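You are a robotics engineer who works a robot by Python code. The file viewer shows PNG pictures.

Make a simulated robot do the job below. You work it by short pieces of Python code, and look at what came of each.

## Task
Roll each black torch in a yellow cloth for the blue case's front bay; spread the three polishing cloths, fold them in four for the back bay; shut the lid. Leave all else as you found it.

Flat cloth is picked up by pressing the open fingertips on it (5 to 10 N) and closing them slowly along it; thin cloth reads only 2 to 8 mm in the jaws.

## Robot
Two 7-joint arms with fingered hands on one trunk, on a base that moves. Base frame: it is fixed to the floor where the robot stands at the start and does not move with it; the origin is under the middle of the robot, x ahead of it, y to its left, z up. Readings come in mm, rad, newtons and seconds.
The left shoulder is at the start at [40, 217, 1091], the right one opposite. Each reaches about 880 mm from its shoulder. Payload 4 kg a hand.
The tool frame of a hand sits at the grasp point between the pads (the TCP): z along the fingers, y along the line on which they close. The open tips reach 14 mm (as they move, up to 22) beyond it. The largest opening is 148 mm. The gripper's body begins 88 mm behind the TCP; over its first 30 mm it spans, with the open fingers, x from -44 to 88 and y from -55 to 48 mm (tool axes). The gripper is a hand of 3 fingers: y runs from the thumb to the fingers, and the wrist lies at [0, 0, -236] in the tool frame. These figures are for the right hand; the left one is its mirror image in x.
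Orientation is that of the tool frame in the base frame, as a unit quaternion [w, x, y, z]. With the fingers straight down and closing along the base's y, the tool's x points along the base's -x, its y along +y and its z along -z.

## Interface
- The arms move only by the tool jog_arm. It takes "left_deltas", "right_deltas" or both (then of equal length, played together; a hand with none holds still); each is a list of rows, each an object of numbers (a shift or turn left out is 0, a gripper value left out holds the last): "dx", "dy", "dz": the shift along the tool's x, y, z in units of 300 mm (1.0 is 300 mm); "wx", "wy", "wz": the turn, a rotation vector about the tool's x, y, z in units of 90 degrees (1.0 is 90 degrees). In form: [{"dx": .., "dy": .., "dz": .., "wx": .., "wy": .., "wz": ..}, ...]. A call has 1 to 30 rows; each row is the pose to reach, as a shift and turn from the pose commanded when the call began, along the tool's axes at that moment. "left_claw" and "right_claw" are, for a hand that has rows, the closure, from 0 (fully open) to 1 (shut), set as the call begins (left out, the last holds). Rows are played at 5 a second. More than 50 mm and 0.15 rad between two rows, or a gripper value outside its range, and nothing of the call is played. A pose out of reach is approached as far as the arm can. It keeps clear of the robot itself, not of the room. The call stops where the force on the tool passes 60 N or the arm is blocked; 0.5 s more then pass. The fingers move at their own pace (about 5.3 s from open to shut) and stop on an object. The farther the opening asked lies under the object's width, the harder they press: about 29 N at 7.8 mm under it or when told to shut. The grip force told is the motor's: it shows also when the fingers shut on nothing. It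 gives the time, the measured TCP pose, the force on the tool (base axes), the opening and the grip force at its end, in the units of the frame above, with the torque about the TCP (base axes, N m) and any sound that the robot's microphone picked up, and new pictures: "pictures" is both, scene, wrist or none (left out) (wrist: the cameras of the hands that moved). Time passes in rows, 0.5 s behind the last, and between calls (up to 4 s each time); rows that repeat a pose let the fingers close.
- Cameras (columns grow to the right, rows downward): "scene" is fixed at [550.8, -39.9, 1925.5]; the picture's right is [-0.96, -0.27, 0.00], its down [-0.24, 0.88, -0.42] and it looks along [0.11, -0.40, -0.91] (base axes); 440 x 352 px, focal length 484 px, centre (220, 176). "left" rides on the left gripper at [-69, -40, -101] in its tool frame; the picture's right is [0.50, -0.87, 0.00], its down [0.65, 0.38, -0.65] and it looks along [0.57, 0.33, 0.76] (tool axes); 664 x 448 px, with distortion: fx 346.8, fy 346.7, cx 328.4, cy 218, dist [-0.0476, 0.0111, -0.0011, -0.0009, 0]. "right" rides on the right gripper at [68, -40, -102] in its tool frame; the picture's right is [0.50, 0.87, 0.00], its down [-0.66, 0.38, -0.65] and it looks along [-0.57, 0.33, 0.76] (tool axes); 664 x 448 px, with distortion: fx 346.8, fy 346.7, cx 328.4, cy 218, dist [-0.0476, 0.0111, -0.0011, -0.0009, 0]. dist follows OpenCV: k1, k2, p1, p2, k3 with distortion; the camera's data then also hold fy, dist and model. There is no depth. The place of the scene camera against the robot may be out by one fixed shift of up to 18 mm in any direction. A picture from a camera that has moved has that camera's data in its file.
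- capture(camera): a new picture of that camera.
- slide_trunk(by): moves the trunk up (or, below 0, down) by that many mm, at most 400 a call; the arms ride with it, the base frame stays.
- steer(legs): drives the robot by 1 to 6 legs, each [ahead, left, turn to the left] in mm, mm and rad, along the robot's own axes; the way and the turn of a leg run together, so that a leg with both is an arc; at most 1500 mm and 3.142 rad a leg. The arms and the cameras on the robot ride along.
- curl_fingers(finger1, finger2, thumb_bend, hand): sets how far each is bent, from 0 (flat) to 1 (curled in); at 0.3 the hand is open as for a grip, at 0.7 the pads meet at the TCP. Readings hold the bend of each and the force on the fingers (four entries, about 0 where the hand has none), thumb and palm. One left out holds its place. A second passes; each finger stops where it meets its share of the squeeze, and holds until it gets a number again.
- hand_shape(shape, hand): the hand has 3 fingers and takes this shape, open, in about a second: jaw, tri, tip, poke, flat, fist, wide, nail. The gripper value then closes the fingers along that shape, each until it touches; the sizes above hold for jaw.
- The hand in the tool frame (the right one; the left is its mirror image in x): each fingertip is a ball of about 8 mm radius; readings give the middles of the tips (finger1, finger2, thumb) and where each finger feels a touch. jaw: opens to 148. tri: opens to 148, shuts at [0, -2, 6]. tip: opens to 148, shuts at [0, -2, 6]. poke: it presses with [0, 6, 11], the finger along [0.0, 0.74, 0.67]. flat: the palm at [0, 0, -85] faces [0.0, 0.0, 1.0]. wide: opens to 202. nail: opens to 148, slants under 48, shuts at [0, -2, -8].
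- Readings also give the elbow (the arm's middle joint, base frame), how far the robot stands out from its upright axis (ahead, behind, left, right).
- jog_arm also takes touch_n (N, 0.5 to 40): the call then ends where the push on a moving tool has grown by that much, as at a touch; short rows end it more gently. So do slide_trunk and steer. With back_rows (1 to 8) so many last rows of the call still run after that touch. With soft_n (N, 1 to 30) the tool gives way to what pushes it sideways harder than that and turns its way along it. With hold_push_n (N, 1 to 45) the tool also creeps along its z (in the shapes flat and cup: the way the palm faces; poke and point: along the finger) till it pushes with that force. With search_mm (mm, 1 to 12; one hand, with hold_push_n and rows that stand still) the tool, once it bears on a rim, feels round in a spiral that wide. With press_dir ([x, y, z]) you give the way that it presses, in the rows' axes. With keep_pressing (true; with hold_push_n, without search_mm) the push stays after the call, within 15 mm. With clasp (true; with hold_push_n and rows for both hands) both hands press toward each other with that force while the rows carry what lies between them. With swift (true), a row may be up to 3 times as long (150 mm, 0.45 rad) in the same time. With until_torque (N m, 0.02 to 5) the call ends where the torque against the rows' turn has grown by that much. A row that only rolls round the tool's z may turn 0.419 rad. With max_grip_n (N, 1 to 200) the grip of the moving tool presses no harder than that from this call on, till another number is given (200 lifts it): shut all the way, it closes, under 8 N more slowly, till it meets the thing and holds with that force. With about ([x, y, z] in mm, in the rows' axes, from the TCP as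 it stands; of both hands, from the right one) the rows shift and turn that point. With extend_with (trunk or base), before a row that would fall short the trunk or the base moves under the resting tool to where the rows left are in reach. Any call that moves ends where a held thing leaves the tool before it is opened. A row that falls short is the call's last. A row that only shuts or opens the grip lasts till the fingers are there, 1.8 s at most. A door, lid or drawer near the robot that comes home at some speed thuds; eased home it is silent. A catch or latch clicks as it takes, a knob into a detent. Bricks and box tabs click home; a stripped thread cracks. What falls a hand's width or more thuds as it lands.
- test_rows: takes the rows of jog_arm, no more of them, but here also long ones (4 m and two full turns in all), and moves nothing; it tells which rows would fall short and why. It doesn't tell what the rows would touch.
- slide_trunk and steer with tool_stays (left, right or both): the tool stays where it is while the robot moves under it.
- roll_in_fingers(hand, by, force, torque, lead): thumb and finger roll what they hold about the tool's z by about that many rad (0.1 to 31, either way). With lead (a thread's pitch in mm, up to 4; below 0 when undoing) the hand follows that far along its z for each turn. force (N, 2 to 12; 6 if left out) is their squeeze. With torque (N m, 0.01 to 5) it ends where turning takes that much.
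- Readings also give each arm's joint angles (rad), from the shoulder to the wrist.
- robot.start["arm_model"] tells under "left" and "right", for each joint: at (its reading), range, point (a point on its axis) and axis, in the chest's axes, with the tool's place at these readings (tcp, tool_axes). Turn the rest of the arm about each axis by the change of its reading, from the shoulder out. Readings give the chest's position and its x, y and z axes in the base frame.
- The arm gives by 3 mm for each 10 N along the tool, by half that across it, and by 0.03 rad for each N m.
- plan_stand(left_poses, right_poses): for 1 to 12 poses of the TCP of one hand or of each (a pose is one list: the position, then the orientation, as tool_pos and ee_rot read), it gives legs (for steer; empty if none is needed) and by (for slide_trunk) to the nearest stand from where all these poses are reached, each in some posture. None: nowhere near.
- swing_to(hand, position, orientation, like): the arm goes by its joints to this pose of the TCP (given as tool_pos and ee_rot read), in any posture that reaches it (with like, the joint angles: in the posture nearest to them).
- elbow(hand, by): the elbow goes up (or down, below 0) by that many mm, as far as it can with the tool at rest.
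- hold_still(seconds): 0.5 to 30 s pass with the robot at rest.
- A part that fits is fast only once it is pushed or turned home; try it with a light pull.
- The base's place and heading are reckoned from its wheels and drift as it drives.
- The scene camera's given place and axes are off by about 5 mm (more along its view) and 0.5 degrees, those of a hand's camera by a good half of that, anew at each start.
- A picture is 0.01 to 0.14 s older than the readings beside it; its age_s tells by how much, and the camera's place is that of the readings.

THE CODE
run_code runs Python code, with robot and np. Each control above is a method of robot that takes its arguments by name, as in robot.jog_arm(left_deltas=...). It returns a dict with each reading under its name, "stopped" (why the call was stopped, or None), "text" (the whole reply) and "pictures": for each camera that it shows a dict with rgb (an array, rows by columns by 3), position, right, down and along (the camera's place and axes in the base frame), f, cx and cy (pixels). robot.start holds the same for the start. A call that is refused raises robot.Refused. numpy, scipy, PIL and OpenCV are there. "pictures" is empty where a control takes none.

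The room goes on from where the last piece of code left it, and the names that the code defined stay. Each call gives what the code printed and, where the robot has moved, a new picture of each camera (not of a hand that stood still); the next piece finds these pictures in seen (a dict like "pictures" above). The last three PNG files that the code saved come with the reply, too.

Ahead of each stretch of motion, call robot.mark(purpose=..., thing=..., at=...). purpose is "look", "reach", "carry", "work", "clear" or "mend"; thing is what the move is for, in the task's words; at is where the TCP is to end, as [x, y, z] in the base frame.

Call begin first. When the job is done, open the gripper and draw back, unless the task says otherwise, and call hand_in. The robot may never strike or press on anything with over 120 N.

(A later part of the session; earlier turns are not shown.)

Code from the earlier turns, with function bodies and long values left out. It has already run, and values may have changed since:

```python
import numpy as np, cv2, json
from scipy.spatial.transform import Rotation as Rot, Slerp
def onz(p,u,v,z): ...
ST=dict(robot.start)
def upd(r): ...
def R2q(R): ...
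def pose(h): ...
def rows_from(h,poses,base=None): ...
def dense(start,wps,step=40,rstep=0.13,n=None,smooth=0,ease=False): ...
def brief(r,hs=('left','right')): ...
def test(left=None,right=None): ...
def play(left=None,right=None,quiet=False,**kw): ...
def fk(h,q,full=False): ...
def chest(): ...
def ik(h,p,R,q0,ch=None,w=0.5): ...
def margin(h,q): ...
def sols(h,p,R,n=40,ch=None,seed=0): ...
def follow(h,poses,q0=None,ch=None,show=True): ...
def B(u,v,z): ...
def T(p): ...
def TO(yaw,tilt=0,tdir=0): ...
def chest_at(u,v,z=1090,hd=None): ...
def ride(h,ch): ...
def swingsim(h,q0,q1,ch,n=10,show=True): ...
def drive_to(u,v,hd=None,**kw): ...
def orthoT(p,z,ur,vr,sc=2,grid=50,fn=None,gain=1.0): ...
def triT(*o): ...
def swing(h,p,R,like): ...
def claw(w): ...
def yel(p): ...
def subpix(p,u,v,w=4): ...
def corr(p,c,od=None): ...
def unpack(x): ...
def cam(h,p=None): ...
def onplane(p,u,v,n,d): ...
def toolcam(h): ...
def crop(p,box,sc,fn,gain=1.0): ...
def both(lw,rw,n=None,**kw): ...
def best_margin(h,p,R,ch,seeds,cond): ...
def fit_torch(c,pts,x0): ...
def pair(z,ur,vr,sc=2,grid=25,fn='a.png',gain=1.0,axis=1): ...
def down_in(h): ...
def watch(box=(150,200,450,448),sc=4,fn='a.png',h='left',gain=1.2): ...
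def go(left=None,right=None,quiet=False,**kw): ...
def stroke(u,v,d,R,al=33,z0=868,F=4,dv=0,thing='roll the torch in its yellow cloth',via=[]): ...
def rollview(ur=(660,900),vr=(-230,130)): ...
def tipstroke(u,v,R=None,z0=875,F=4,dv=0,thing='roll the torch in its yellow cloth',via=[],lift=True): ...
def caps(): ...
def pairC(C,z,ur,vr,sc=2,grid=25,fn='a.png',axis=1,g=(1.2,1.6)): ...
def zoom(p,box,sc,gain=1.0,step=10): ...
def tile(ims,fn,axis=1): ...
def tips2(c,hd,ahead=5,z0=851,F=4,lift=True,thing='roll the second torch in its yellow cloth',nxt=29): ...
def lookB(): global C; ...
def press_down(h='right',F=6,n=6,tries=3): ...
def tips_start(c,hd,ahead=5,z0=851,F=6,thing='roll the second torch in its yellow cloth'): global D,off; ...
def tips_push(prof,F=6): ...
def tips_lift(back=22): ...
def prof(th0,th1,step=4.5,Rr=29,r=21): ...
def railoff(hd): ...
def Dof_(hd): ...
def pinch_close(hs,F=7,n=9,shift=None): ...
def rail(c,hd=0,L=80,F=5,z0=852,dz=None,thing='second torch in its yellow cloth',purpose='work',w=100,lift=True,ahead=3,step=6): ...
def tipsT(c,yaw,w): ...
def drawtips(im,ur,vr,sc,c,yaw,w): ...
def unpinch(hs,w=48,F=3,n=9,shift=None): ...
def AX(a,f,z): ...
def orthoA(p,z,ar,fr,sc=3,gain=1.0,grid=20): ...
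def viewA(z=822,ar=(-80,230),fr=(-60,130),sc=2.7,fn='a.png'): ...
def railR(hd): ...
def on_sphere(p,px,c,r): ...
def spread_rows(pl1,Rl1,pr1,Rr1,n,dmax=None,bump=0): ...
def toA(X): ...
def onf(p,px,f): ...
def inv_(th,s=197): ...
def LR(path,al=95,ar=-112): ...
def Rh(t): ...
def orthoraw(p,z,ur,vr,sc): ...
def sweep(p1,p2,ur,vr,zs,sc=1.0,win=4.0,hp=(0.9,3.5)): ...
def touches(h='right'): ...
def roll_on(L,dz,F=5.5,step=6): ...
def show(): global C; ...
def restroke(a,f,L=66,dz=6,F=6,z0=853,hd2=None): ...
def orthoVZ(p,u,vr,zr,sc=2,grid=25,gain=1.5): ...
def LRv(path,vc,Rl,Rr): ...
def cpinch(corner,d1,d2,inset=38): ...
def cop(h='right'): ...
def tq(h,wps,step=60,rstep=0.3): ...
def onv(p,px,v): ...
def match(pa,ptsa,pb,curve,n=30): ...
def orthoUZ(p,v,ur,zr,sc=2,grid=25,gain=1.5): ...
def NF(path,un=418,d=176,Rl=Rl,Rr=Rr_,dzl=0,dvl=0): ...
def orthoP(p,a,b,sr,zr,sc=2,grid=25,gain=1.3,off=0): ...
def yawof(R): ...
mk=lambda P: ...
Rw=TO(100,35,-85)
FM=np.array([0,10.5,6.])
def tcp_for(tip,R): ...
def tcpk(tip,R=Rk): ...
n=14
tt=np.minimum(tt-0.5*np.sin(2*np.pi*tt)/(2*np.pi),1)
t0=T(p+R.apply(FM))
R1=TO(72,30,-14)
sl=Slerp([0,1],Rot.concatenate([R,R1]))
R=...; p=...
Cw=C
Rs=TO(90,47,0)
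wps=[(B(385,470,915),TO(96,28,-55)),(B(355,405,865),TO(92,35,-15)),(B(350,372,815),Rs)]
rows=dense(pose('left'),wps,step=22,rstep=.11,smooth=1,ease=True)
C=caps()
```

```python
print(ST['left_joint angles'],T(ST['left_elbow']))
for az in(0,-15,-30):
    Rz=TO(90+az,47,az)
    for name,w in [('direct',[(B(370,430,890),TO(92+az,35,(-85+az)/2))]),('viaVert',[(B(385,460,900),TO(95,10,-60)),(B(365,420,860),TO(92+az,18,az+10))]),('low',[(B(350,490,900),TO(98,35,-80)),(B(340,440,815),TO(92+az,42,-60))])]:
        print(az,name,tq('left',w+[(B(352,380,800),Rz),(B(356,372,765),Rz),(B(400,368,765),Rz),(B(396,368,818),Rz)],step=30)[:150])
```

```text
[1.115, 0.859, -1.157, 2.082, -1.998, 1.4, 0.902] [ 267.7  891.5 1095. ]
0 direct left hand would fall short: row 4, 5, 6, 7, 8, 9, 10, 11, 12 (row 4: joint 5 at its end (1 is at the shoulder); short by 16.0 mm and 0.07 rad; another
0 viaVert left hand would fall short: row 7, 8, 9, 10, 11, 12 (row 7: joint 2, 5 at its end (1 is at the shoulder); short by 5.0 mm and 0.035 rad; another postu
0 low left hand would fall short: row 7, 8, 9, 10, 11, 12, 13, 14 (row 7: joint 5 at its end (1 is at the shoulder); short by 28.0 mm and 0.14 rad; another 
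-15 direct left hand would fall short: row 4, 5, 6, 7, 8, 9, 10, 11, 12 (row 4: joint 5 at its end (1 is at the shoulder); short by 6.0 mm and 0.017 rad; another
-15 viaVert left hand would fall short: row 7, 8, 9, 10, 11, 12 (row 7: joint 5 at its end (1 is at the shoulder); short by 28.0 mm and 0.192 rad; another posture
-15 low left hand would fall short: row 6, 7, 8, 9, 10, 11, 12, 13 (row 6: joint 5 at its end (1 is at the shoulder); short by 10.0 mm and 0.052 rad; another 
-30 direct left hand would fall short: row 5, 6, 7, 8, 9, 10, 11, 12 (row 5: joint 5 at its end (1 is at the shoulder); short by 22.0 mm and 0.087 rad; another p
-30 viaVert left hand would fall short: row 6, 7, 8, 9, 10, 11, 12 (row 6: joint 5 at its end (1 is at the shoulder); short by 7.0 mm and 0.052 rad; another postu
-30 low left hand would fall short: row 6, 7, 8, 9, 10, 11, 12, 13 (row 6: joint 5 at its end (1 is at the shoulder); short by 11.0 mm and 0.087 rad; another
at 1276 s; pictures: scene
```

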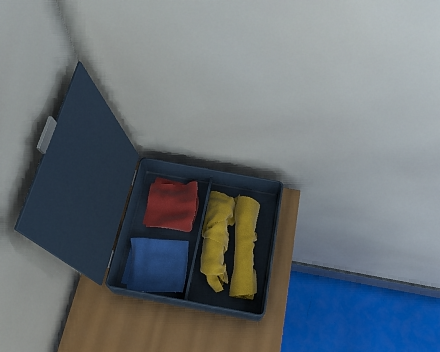

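```python
S=sols('left',B(352,372,790),Rs,n=60)
for q,el in sorted(S,key=lambda s:(s[0][5]>0,s[0][0])): print(np.round(q,2).tolist(),np.round(T(el)).tolist())
print('follow')
q=follow('left',dense(pose('left'),[(B(385,460,900),TO(95,10,-60)),(B(365,420,860),TO(92,18,10)),(B(352,380,800),Rs)],step=30,rstep=.15))
```

```text
[-0.38, -0.4, -0.65, 2.05, -0.47, -1.33, -2.41] [-70.0, 477.0, 884.0]
[-0.38, -0.4, -0.65, 2.05, -0.47, -1.33, -2.41] [-70.0, 477.0, 884.0]
[-0.38, -0.4, -0.65, 2.05, -0.47, -1.34, -2.41] [-70.0, 478.0, 883.0]
[-0.22, -0.23, -0.81, 2.05, -0.33, -1.6, -2.1] [-27.0, 532.0, 851.0]
[-0.15, -0.16, -0.88, 2.05, -0.25, -1.72, -1.97] [-3.0, 553.0, 843.0]
[-0.07, -0.11, -0.95, 2.05, -0.17, -1.82, -1.84] [20.0, 571.0, 838.0]
[0.16, 0.02, -1.19, 2.05, 0.13, -2.14, -1.41] [99.0, 615.0, 839.0]
[0.17, 0.02, -1.2, 2.05, 0.15, -2.15, -1.38] [103.0, 617.0, 840.0]
[0.49, 0.09, -1.51, 2.05, 0.62, -2.48, -0.78] [203.0, 640.0, 875.0]
[0.53, 0.09, -1.55, 2.05, 0.68, -2.51, -0.71] [214.0, 640.0, 881.0]
[0.53, 0.1, -1.56, 2.05, 0.69, -2.52, -0.7] [216.0, 641.0, 882.0]
[1.29, -0.21, -2.31, 2.05, 1.34, -2.32, 0.25] [362.0, 540.0, 1079.0]
[-0.38, -0.4, -0.65, 2.05, 1.92, 1.33, -0.02] [-70.0, 477.0, 884.0]
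[-0.36, -0.38, -0.66, 2.05, 1.91, 1.36, -0.01] [-67.0, 483.0, 880.0]
[-0.26, -0.27, -0.77, 2.05, 1.87, 1.54, 0.06] [-38.0, 520.0, 857.0]
[-0.26, -0.26, -0.77, 2.05, 1.87, 1.54, 0.06] [-38.0, 521.0, 857.0]
[0.64, 0.09, -1.66, 2.05, 1.87, 2.59, 0.52] [245.0, 639.0, 901.0]
[0.64, 0.09, -1.66, 2.05, 1.88, 2.6, 0.52] [246.0, 639.0, 902.0]
[0.65, 0.09, -1.68, 2.05, 1.88, 2.61, 0.54] [250.0, 639.0, 905.0]
[0.66, 0.09, -1.69, 2.05, 1.89, 2.61, 0.54] [252.0, 638.0, 907.0]
[1.32, -0.23, -2.34, 2.05, 2.84, 2.27, 1.76] [363.0, 530.0, 1090.0]
follow
[369.0, 536.0, 931.0] [1.19, 0.76, -1.27, 2.12, -2.17, 1.51, 1.01] 0.0 0.0 [224.0, 888.0, 1100.0]
[358.0, 516.0, 918.0] [1.26, 0.64, -1.38, 2.15, -2.31, 1.64, 1.1] 0.0 0.0 [255.0, 856.0, 1109.0]
[348.0, 496.0, 904.0] [1.33, 0.51, -1.5, 2.15, -2.42, 1.76, 1.17] 0.0 0.0 [286.0, 815.0, 1119.0]
[339.0, 477.0, 887.0] [1.36, 0.38, -1.62, 2.16, -2.57, 1.86, 1.27] 0.0 0.0 [308.0, 772.0, 1123.0]
[331.0, 458.0, 868.0] [1.39, 0.23, -1.75, 2.16, -2.72, 1.96, 1.37] 0.0 0.0 [325.0, 722.0, 1126.0]
[327.0, 443.0, 851.0] [1.42, 0.11, -1.91, 2.17, -2.86, 1.99, 1.51] 0.0 0.0 [333.0, 679.0, 1132.0]
[324.0, 431.0, 834.0] [1.58, -0.09, -2.21, 2.18, -2.86, 1.8, 1.94] 0.0 0.0 [341.0, 609.0, 1183.0]
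[321.0, 420.0, 817.0] [1.69, -0.38, -2.47, 2.16, -2.86, 1.67, 2.36] 0.0 0.0 [319.0, 511.0, 1214.0]
[318.0, 409.0, 800.0] [1.67, -0.4, -2.57, 2.07, -2.86, 1.58, 2.4] 34.3 0.121 [318.0, 507.0, 1207.0]
at 1276 s; pictures: none, as the robot has not moved
```

```python
p,R=pose('right');t=T(p)
wps=[(B(t[0],t[1],840),R),(B(570,315,880),TO(76,28,-8)),(B(450,350,880),TO(85,22,0)),(B(375,366,858),TO(88,28,0)),(B(350,368,822),TO(90,42,0))]
rows=dense(pose('right'),wps,step=26,rstep=.11,smooth=1,ease=True)
robot.mark(purpose='mend',thing='white polishing cloth (spread it again from its bare corner)',at=[float(x) for x in B(396,368,816)])
if 'every row' in test(right=rows)['text']:
    r=go(right=rows)
C=caps()
tile([zoom(C['left'],(270,55,370,165),5,1.2,10),np.clip(C['right']['rgb']*1.4,0,255).astype(np.uint8)],'a.png')
```

```text
every row is in reach
right fingertips at the last pose, as now bent (base frame): [[316.0, 379.0, 808.0], [313.0, 414.0, 809.0], [338.0, 398.0, 829.0]]
t 1280.0 stopped None
right pos [318.3 396.1 819. ] z [0.67, 0.06, -0.74] y [-0.74, -0.05, -0.67] F [0.0, -0.5, -1.1] w 27.8 gf 0.0 ff [0.0, 0.0, 0.1, 0.0, 0.0, 0.0] q [0.927, 0.318, -1.84, 2.372, 1.255, -2.691, -0.117] elb [297.0, 139.0, 979.0]
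  > right joints allow a turn about the tool's z of: [2.967, -3.316]
at 1280 s; pictures: scene, right, a.png
```

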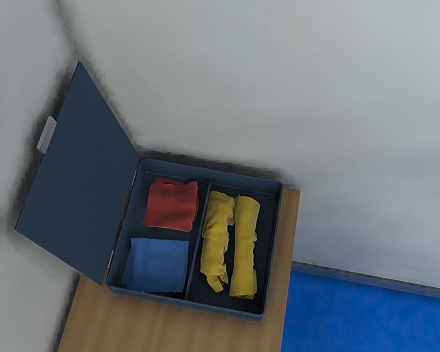

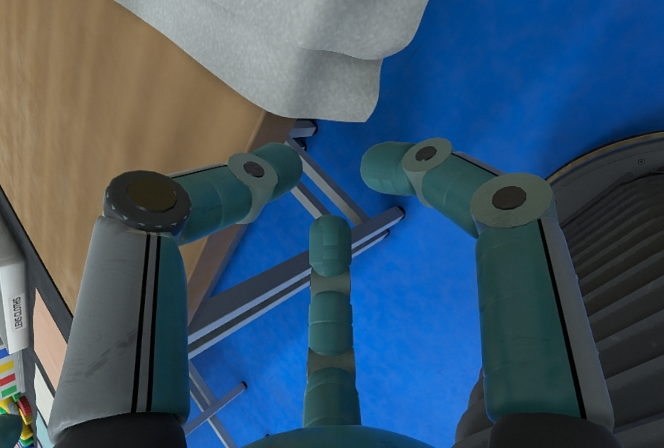

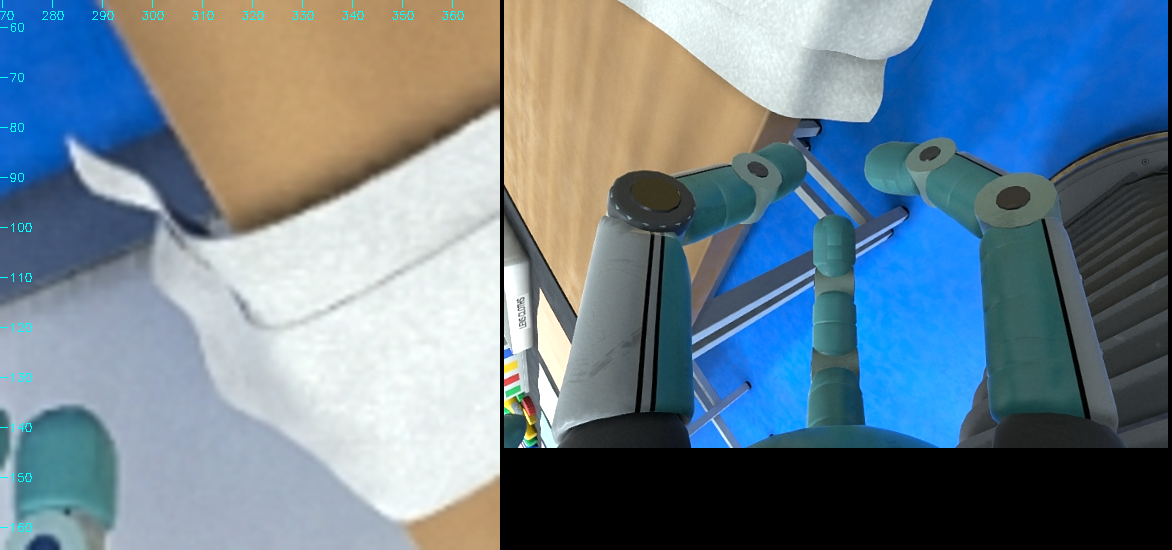

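```python
print('bottom tip',triT((C['left'],283,82),(C['right'],366,122)))
print('top tip',triT((C['left'],301.5,98),(C['right'],384,58)))
print('bottom near hem');match(C['right'],[(374,108),(378,95),(380,75)],C['left'],[(283,82),(286,90),(292,95),(301,97)])
print('bottom left hem');match(C['right'],[(340,121),(310,119),(280,117),(262,108)],C['left'],[(283,82),(290,88),(298,91),(303,98),(310,102),(318,101),(335,95)])
print('top left hem');match(C['right'],[(360,58),(330,52),(305,48)],C['left'],[(301.5,98),(306,104),(312,108),(320,119),(327,120),(340,114)])
print('edge');print([np.round(T(onz(C['right'],*px,800))).tolist() for px in[(265,113),(235,170),(190,275)]])
```

```text
bottom tip (array([384.5, 357.8, 756.6]), [0.7, 0.7])
top tip (array([393.5, 327.4, 760.1]), [0.0, 0.0])
bottom near hem
(374, 108) [285.0, 88.0] [384.0, 349.0, 758.0] [0.0, 0.0]
(378, 95) [289.0, 93.0] [385.0, 343.0, 760.0] [0.1, 0.1]
(380, 75) [296.0, 96.0] [390.0, 334.0, 761.0] [0.1, 0.1]
bottom left hem
(340, 121) [289.0, 87.0] [391.0, 363.0, 769.0] [0.0, 0.0]
(310, 119) [298.0, 91.0] [399.0, 368.0, 781.0] [0.0, 0.0]
(280, 117) [307.0, 100.0] [405.0, 371.0, 796.0] [0.0, 0.0]
(262, 108) [316.0, 101.0] [413.0, 372.0, 801.0] [0.0, 0.0]
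top left hem
(360, 58) [306.0, 104.0] [398.0, 332.0, 773.0] [0.1, 0.1]
(330, 52) [314.0, 111.0] [404.0, 335.0, 786.0] [0.1, 0.1]
(305, 48) [320.0, 119.0] [408.0, 338.0, 799.0] [0.1, 0.1]
edge
[[411.0, 373.0, 800.0], [413.0, 412.0, 800.0], [410.0, 509.0, 800.0]]
at 1280 s; pictures: none, as the robot has not moved
```

```python
r=upd(robot.curl_fingers(finger1=.69,finger2=.69,thumb_bend=.14,hand='right'))
wps=[(B(u,v,z),Rs) for u,v,z in[(349,356,790),(352,352,754),(382,352,748),(401,353,752),(399,353,768),(396,353,785),(390,352,803),(385,351,816)]]
rows=dense(pose('right'),wps,step=9.5,ease=True)
print(len(rows),ST['right_bend'])
if 'every row' in test(right=rows)['text']:
    r=go(right=rows)
C=caps()
tile([zoom(C['left'],(240,60,380,170),4.5,1.2,10),zoom(C['right'],(200,60,480,300),2.3,1.5,20)],'a.png')
```

```text
23 [0.69, 0.69, 0.34]
every row is in reach
right fingertips at the last pose, as now bent (base frame): [[355.0, 375.0, 809.0], [354.0, 391.0, 809.0], [414.0, 388.0, 880.0]]
t 1286.3 stopped None
right pos [353.4 382.3 816.4] z [0.73, 0.07, -0.68] y [-0.68, -0.06, -0.73] F [-0.4, -0.2, -1.3] w 95.9 gf 0.1 ff [0.0, 0.0, 0.0, 0.1, 0.1, 0.1] q [1.115, 0.326, -2.058, 2.323, 1.044, -2.433, -0.14] elb [329.0, 136.0, 1030.0]
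  > right joints allow a turn about the tool's z of: [3.84, -3.316]
at 1286 s; pictures: scene, right, a.png
```

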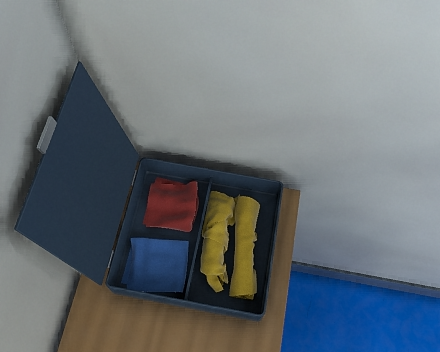

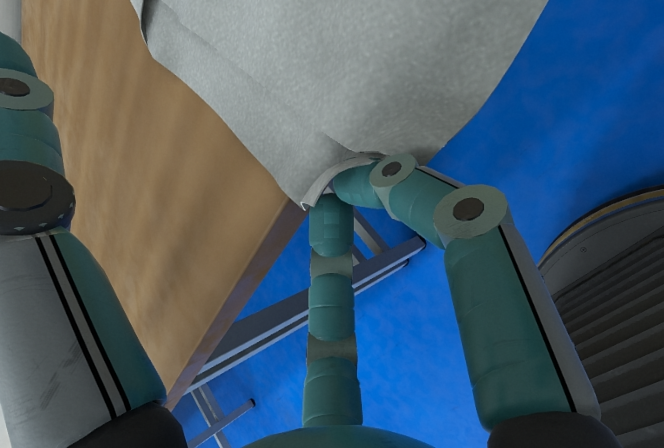

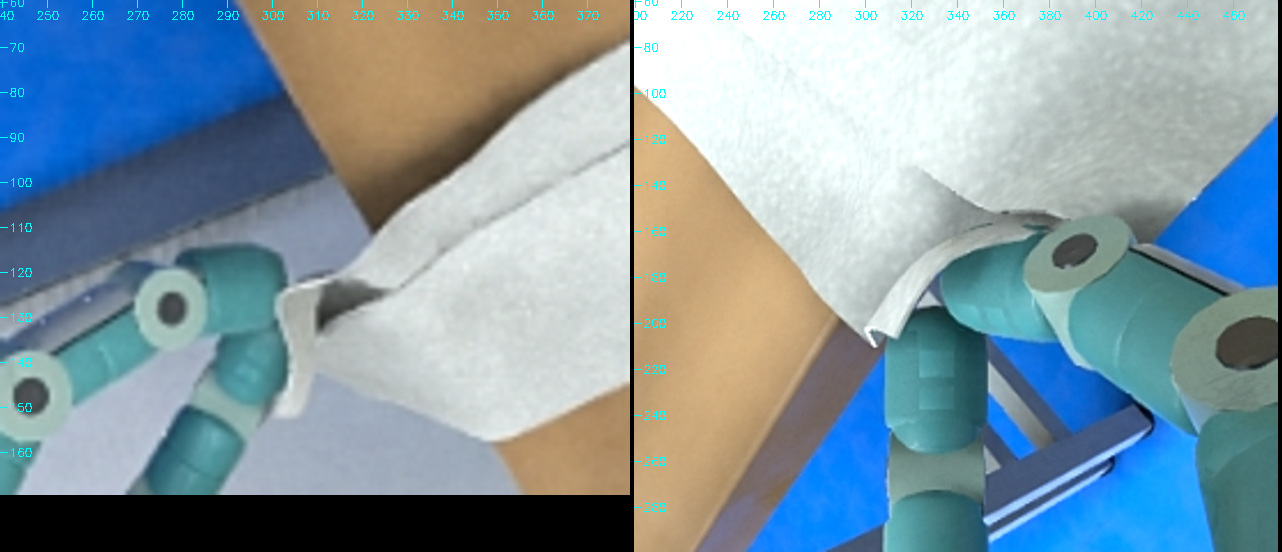

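```python
print(triT((C['left'],302,124),(C['right'],306,210)))
print(triT((C['left'],311,121),(C['right'],301,201)))
match(C['right'],[(315,203),(326,182),(345,170),(372,160)],C['left'],[(302,124),(303,135),(303,145),(300,151)])
match(C['right'],[(312,183),(330,165),(355,157)],C['left'],[(309,122),(310,133),(308,145),(306,151)])
print('top hem');match(C['right'],[(322,132),(340,143),(355,150),(385,155)],C['left'],[(340,115),(325,125),(310,133),(308,145)])
p,R=pose('right');print([np.round(T(p+R.apply(x))).tolist() for x in ST['right_fingertips']])
tile([orthoUZ(C['left'],360,(340,640),(760,870),4,10,1.25)],'a.png')
```

```text
(array([393.4, 364.8, 813.3]), [0.8, 0.8])
(array([400.2, 364.4, 812.6]), [2.8, 2.8])
(315, 203) [301.0, 150.0] [383.0, 348.0, 829.0] [0.0, 0.0]
(326, 182) [303.0, 145.0] [386.0, 343.0, 823.0] [1.1, 1.1]
(345, 170) [303.0, 145.0] [385.0, 336.0, 819.0] [1.1, 1.1]
(372, 160) [303.0, 142.0] [383.0, 329.0, 811.0] [0.1, 0.1]
(312, 183) [307.0, 147.0] [390.0, 345.0, 826.0] [0.0, 0.0]
(330, 165) [310.0, 135.0] [394.0, 342.0, 814.0] [0.3, 0.3]
(355, 157) [307.0, 148.0] [386.0, 329.0, 819.0] [0.0, 0.0]
top hem
(322, 132) [324.0, 126.0] [410.0, 338.0, 808.0] [0.1, 0.1]
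(340, 143) [316.0, 130.0] [400.0, 336.0, 807.0] [0.1, 0.1]
(355, 150) [310.0, 133.0] [394.0, 333.0, 807.0] [0.0, 0.0]
(385, 155) [308.0, 145.0] [383.0, 323.0, 812.0] [2.9, 2.9]
[[386.0, 343.0, 808.0], [386.0, 359.0, 809.0], [451.0, 352.0, 898.0]]
at 1286 s; pictures: a.png
```

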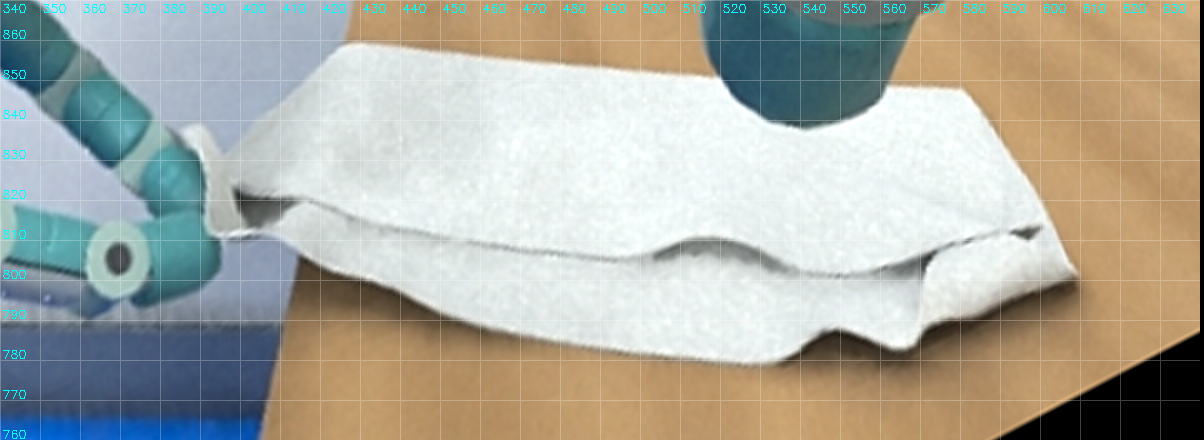

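```python
tile([zoom(C['left'],(285,100,355,165),9,1.05,10),zoom(C['right'],(280,120,400,230),5.5,1.25,10)],'a.png')
tile([orthoT(C['right'],810,(360,480),(230,400),4.5,10,None,1.3),orthoT(Cw['left'],806,(360,480),(230,400),3,10,None,1.1)],'b.png')
```

```text
at 1286 s; pictures: a.png, b.png
```

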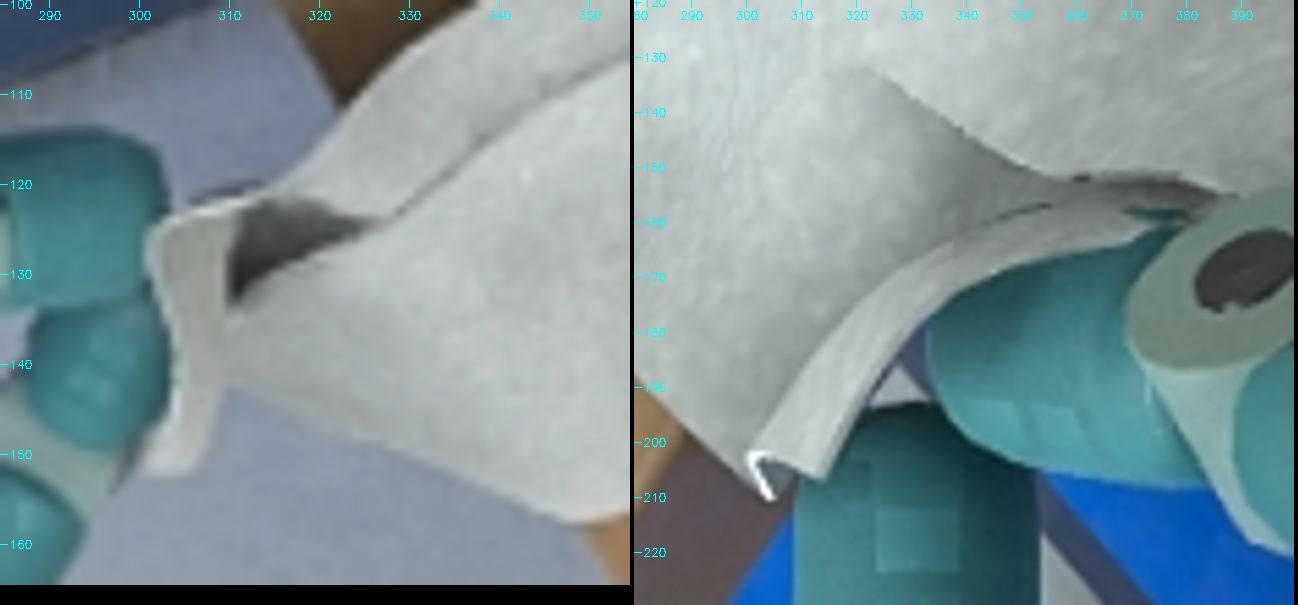

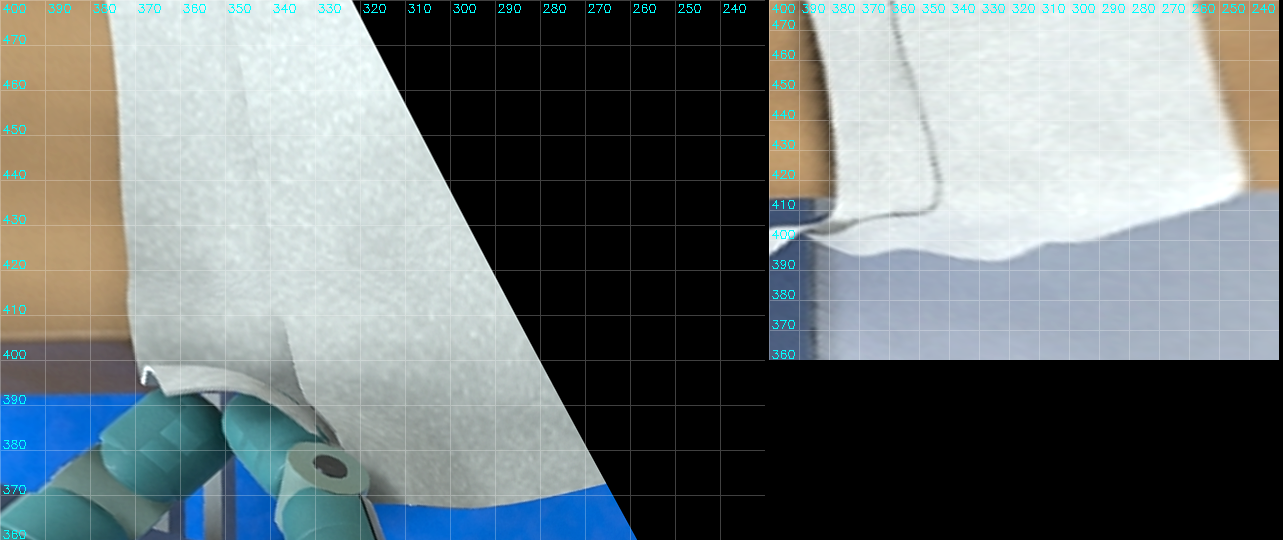

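```python
rows=dense(pose('right'),[(B(381,342,815),Rs),(B(384,329,815),Rs)],step=7,ease=True)
r=go(right=rows,quiet=True)
C=caps()
tile([zoom(C['left'],(250,80,380,180),5,1.1,10),zoom(C['right'],(220,100,460,300),2.6,1.3,20)],'a.png')
```

```text
at 1288 s; pictures: scene, right, a.png
```

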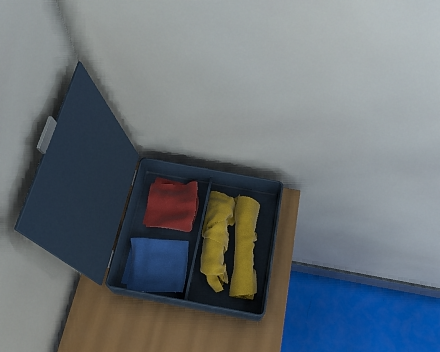

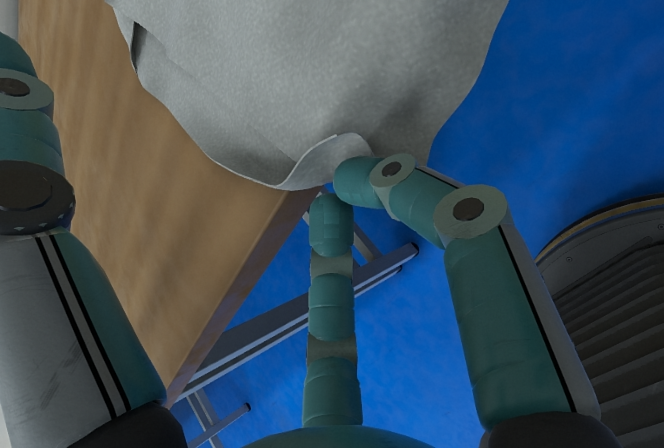

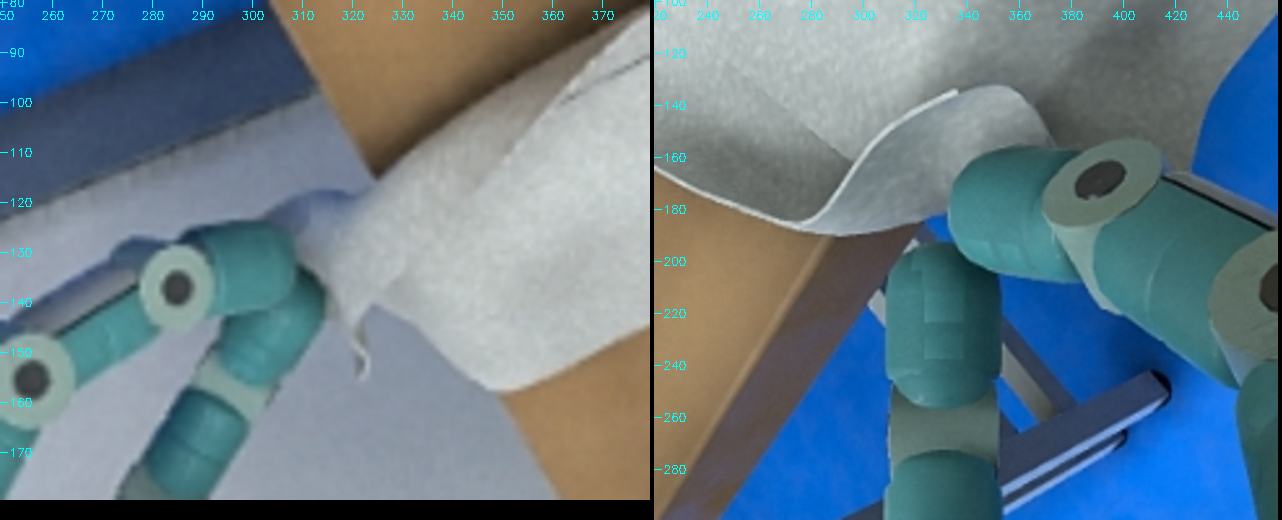

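```python
print('tip',triT((C['left'],321,155),(C['right'],337,135)))
print('left hem');match(C['right'],[(320,143),(303,157),(290,175),(275,185),(250,177),(225,165)],C['left'],[(321,155),(323,151),(319,144),(324,141),(333,133),(345,118),(358,108),(370,90)])
print('near hem');match(C['right'],[(350,133),(362,138),(372,155)],C['left'],[(321,155),(320,147),(316,140),(312,133),(308,126)])
print('top hem');match(C['right'],[(258,135),(280,152),(294,161)],C['left'],[(380,90),(358,108),(345,118),(333,133)])
tile([orthoUZ(C['left'],340,(350,480),(770,870),6,10,1.15),orthoT(C['right'],815,(360,480),(270,400),4.5,10,None,1.3)],'a.png')
```

```text
tip (array([394. , 306. , 820.2]), [0.1, 0.1])
left hem
(320, 143) [323.0, 151.0] [398.0, 313.0, 820.0] [0.0, 0.0]
(303, 157) [322.0, 153.0] [398.0, 319.0, 825.0] [0.0, 0.0]
(290, 175) [321.0, 147.0] [400.0, 330.0, 823.0] [0.0, 0.0]
(275, 185) [321.0, 147.0] [401.0, 336.0, 827.0] [0.0, 0.0]
(250, 177) [332.0, 134.0] [416.0, 346.0, 824.0] [0.0, 0.0]
(225, 165) [349.0, 115.0] [437.0, 359.0, 819.0] [0.0, 0.0]
near hem
(350, 133) [320.0, 148.0] [395.0, 306.0, 812.0] [0.0, 0.0]
(362, 138) [317.0, 142.0] [394.0, 307.0, 805.0] [0.0, 0.0]
(372, 155) [311.0, 131.0] [391.0, 313.0, 793.0] [0.0, 0.0]
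top hem
(258, 135) [349.0, 115.0] [437.0, 342.0, 808.0] [0.1, 0.1]
(280, 152) [333.0, 133.0] [416.0, 333.0, 815.0] [0.2, 0.2]
(294, 161) [333.0, 133.0] [413.0, 331.0, 813.0] [3.4, 3.4]
at 1288 s; pictures: a.png
```

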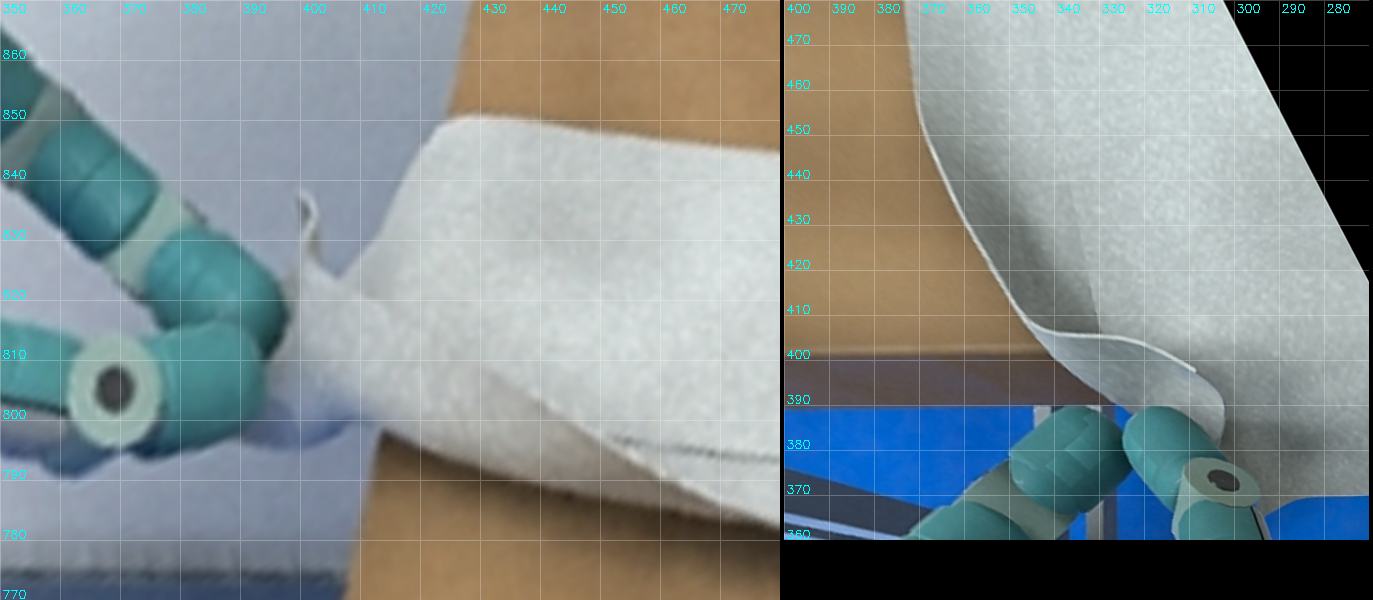

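```python
r=go(right=[(B(384,327,818),Rs),(B(385,326,820),Rs)],quiet=True)
r=upd(robot.curl_fingers(finger1=.74,finger2=.74,thumb_bend=.80,hand='right'))
print(ST['right_bend'],ST['right_finger forces'],ST['right_gripper_width'],ST['right_fingertips'])
C=caps()
tile([zoom(C['left'],(250,80,380,180),5,1.1,10),zoom(C['right'],(220,100,460,300),2.6,1.3,20)],'a.png')
```

```text
[0.71, 0.71, 0.68] [0.1, 0.0, 0.0, 0.1, 0.0, 0.0] 0.0 [[5.5, 6.2, 4.0], [-5.3, 6.3, 4.6], [-0.6, -7.4, 4.2]]
at 1290 s; pictures: scene, right, a.png
```

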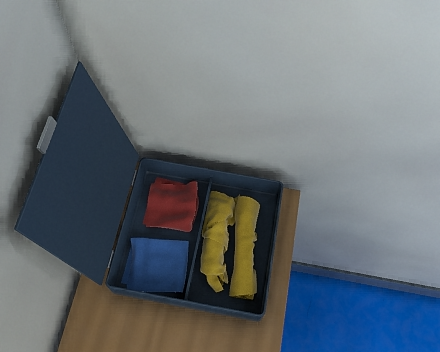

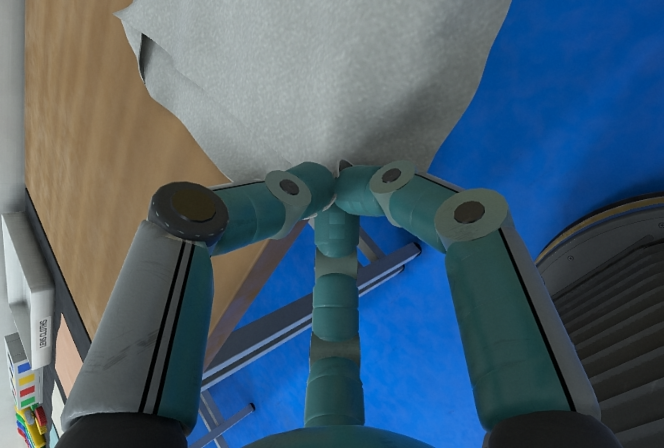

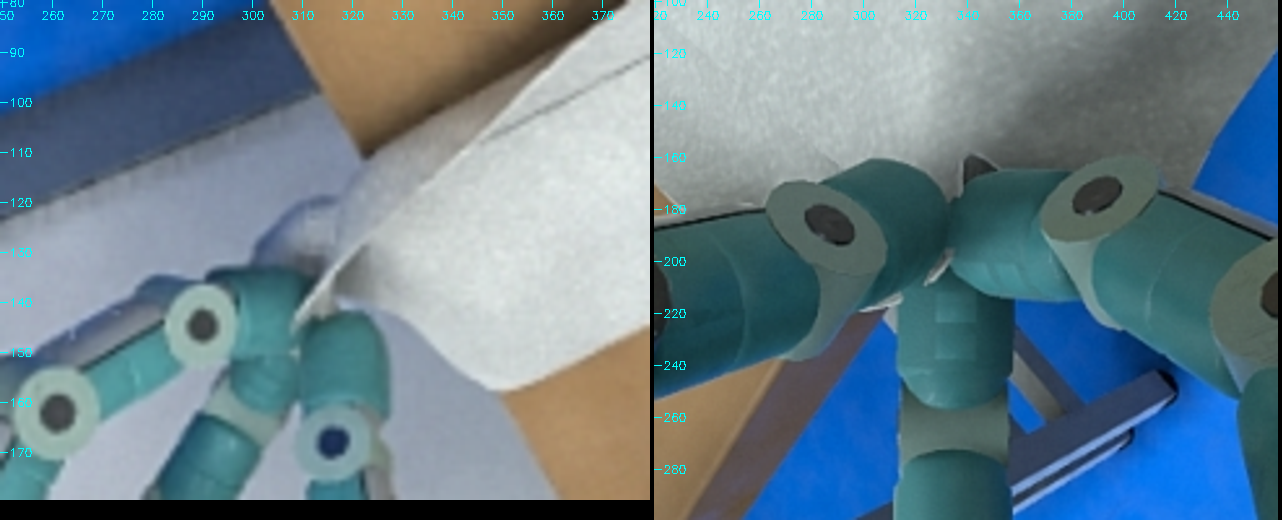

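```python
wps=[(B(402,330,850),TO(90,40,0)),(B(440,335,915),TO(90,22,0))]
rows=dense(pose('right'),wps,step=14,rstep=.09,smooth=1,ease=True)
robot.mark(purpose='work',thing='white polishing cloth (spread)',at=[float(x) for x in B(540,345,1195)])
if 'every row' in test(right=rows)['text']:
    r=go(right=rows)
C=caps()
tile([np.clip(C['left']['rgb']*1.2,0,255).astype(np.uint8),np.clip(C['right']['rgb']*1.4,0,255).astype(np.uint8)],'a.png')
```

```text
every row is in reach
right fingertips at the last pose, as now bent (base frame): [[405.0, 365.0, 909.0], [405.0, 376.0, 909.0], [417.0, 372.0, 913.0]]
t 1292.1 stopped None
right pos [410.1 371.1 915.1] z [0.37, 0.04, -0.93] y [-0.92, -0.08, -0.38] F [-0.7, 0.3, -1.0] w 0.0 gf 0.1 ff [0.1, 0.1, 0.1, 0.1, 0.1, 0.0] q [1.543, 0.476, -1.768, 2.21, 1.602, -1.798, -0.789] elb [359.0, 89.0, 1183.0]
  > right joints allow a turn about the tool's z of: [3.665, -2.094]
at 1292 s; pictures: scene, right, a.png
```

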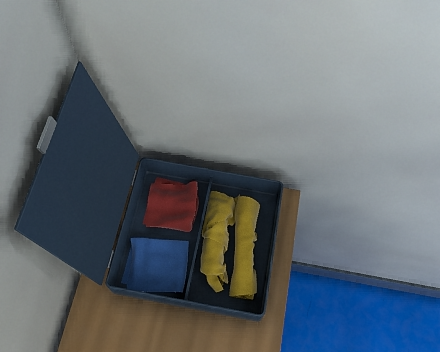

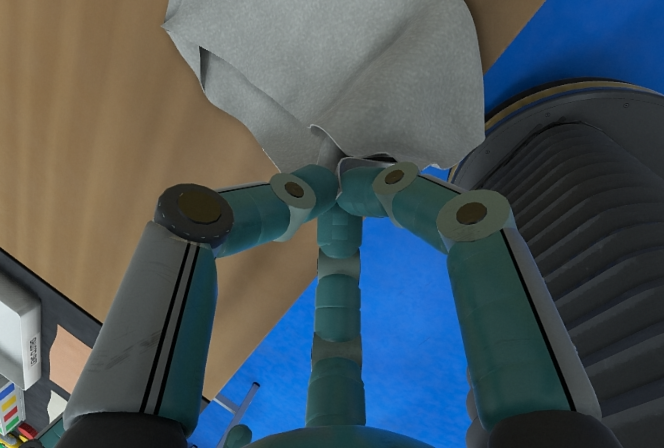

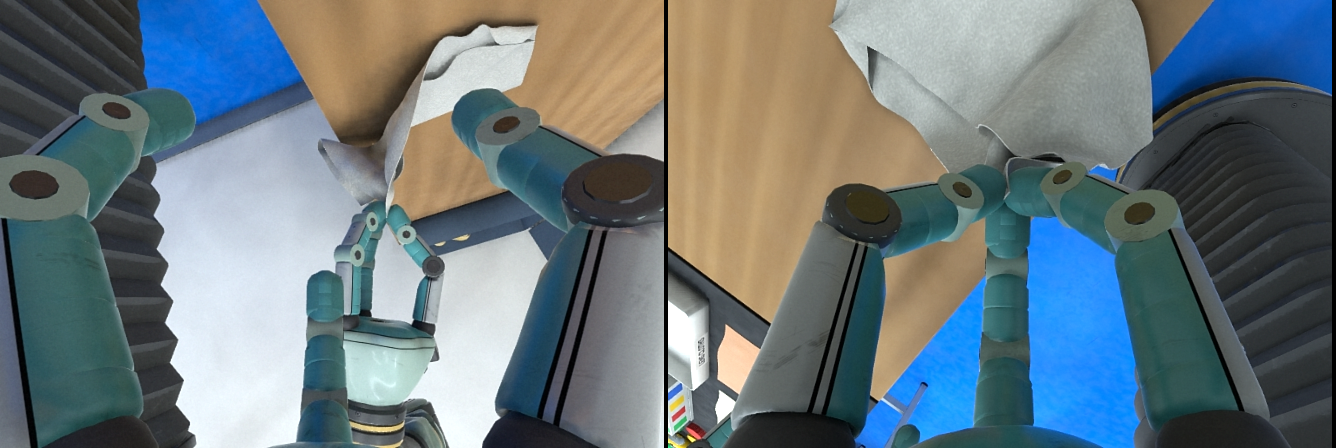

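```python
rw=[(B(485,338,1010),TO(90,8,0)),(B(525,342,1120),TO(90)),(B(540,345,1195),TO(90))]
lw=[(B(470,530,975),TO(99,42,-85)),(B(520,520,1005),TO(96,52,-86)),(B(535,500,1015),TO(95,56,-87))]
l,r_=both(lw,rw,step=20,rstep=.09,smooth=1,ease=True)
if 'every row' in test(l,r_)['text']:
    r=go(l,r_,left_claw=claw(70))
C=caps()
tile([np.clip(C['left']['rgb']*1.2,0,255).astype(np.uint8),np.clip(C['right']['rgb']*1.4,0,255).astype(np.uint8)],'a.png')
```

```text
every row is in reach
left fingertips at the last pose, as now bent (base frame): [[457.0, 562.0, 971.0], [467.0, 507.0, 1054.0], [548.0, 547.0, 1010.0]]
right fingertips at the last pose, as now bent (base frame): [[502.0, 383.0, 1191.0], [501.0, 394.0, 1190.0], [515.0, 390.0, 1192.0]]
t 1296.4 stopped None
left pos [ 490.8  542.6 1014.5] z [0.11, -0.82, -0.56] y [-0.99, -0.15, 0.03] F [-2.1, -1.2, 0.2] w 69.9 gf 0.1 ff [0.0, 0.0, 0.0, 0.1, 0.1, 0.0] q [1.121, 0.712, -0.983, 1.592, -1.599, 1.353, 0.372] elb [227.0, 875.0, 1085.0]
right pos [ 508.7  390.  1194.7] z [0.0, 0.0, -1.0] y [-1.0, -0.09, -0.0] F [-0.3, 0.3, 0.1] w 0.0 gf 0.0 ff [0.1, 0.0, 0.0, 0.1, 0.1, 0.0] q [2.054, 0.232, -1.667, 1.143, 2.779, -2.22, -1.422] elb [336.0, 174.0, 1364.0]
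  > left joints allow a turn about the tool's z of: [3.316, -2.618]
  > right joints allow a turn about the tool's z of: [4.538, -1.92]
at 1297 s; pictures: scene, right, left, a.png
```

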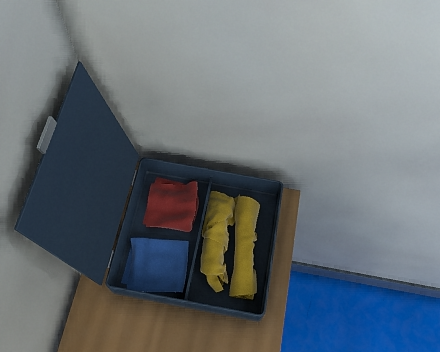

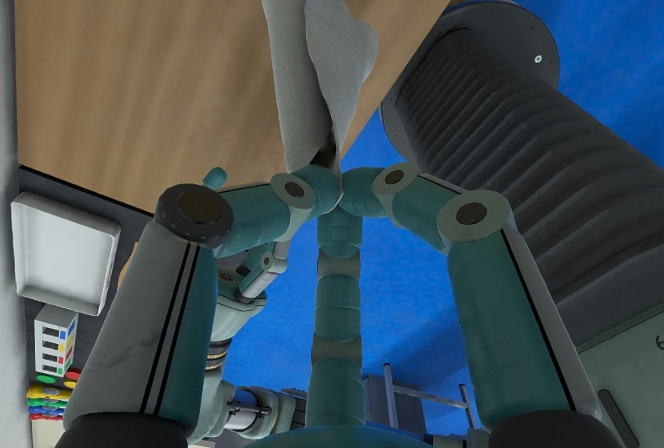

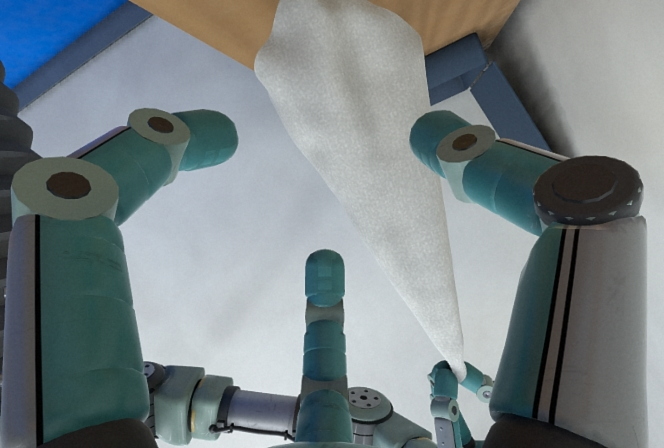

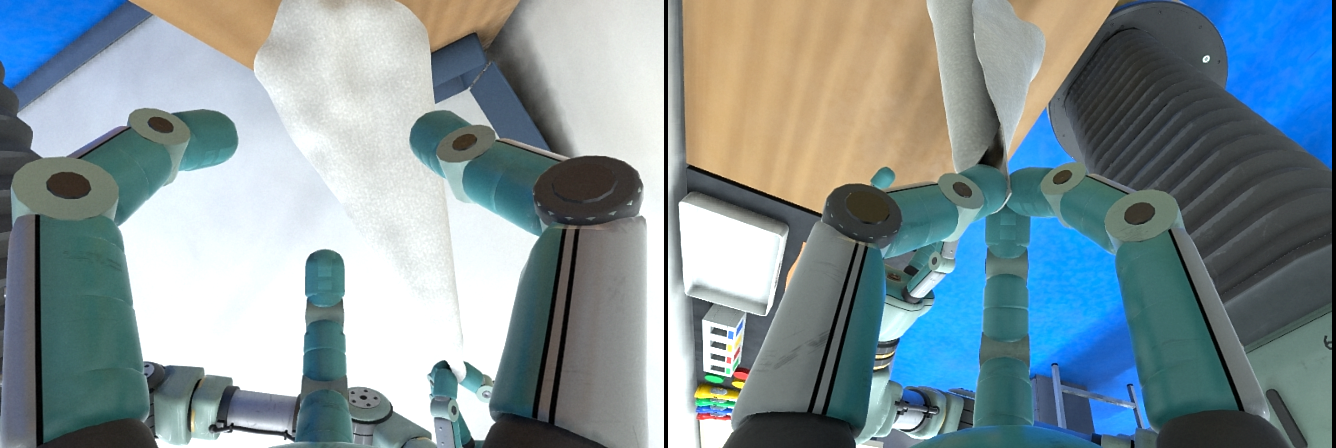

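```python
rw=[(B(545,338,1198),TO(30)),(B(548,330,1200),TO(-30)),(B(550,322,1200),TO(-88))]
lw=[(B(538,505,1003),TO(94,53,-87)),(B(540,510,990),TO(93,52,-88))]
l,r_=both(lw,rw,n=24,ease=True)
print(max((r_[i][1].inv()*r_[i+1][1]).magnitude() for i in range(len(r_)-1)))
res=test(l,r_)
if 'every row' in res['text']:
    r=go(l,r_)
    r=upd(robot.hold_still(seconds=1.0))
    C=caps()
    tile([np.clip(C['left']['rgb']*1.0,0,255).astype(np.uint8),np.clip(C['right']['rgb']*1.3,0,255).astype(np.uint8)],'a.png')
```

```text
0.14582232446188115
every row is in reach
left fingertips at the last pose, as now bent (base frame): [[470.0, 570.0, 958.0], [477.0, 526.0, 1017.0], [537.0, 556.0, 986.0]]
right fingertips at the last pose, as now bent (base frame): [[527.0, 373.0, 1196.0], [528.0, 362.0, 1195.0], [515.0, 366.0, 1197.0]]
t 1305.9 stopped None
left pos [494.1 554.7 990. ] z [0.1, -0.78, -0.61] y [-0.99, -0.13, 0.01] F [-2.1, -1.4, 0.2] w 69.9 gf 0.0 ff [0.0, 0.1, 0.0, 0.0, 0.1, 0.1] q [1.127, 0.712, -1.028, 1.55, -1.628, 1.381, 0.304] elb [227.0, 875.0, 1087.0]
right pos [ 520.9  367.4 1199.9] z [-0.0, -0.0, -1.0] y [0.99, 0.12, -0.0] F [0.0, 0.3, 0.0] w 0.0 gf 0.1 ff [0.0, 0.1, 0.1, 0.0, 0.1, 0.0] q [2.159, 0.232, -1.906, 1.093, 2.861, -2.079, 1.464] elb [320.0, 172.0, 1391.0]
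  > left joints allow a turn about the tool's z of: [3.142, -2.793]
  > right joints allow a turn about the tool's z of: [1.571, -5.061]
at 1307 s; pictures: scene, right, left, a.png
```

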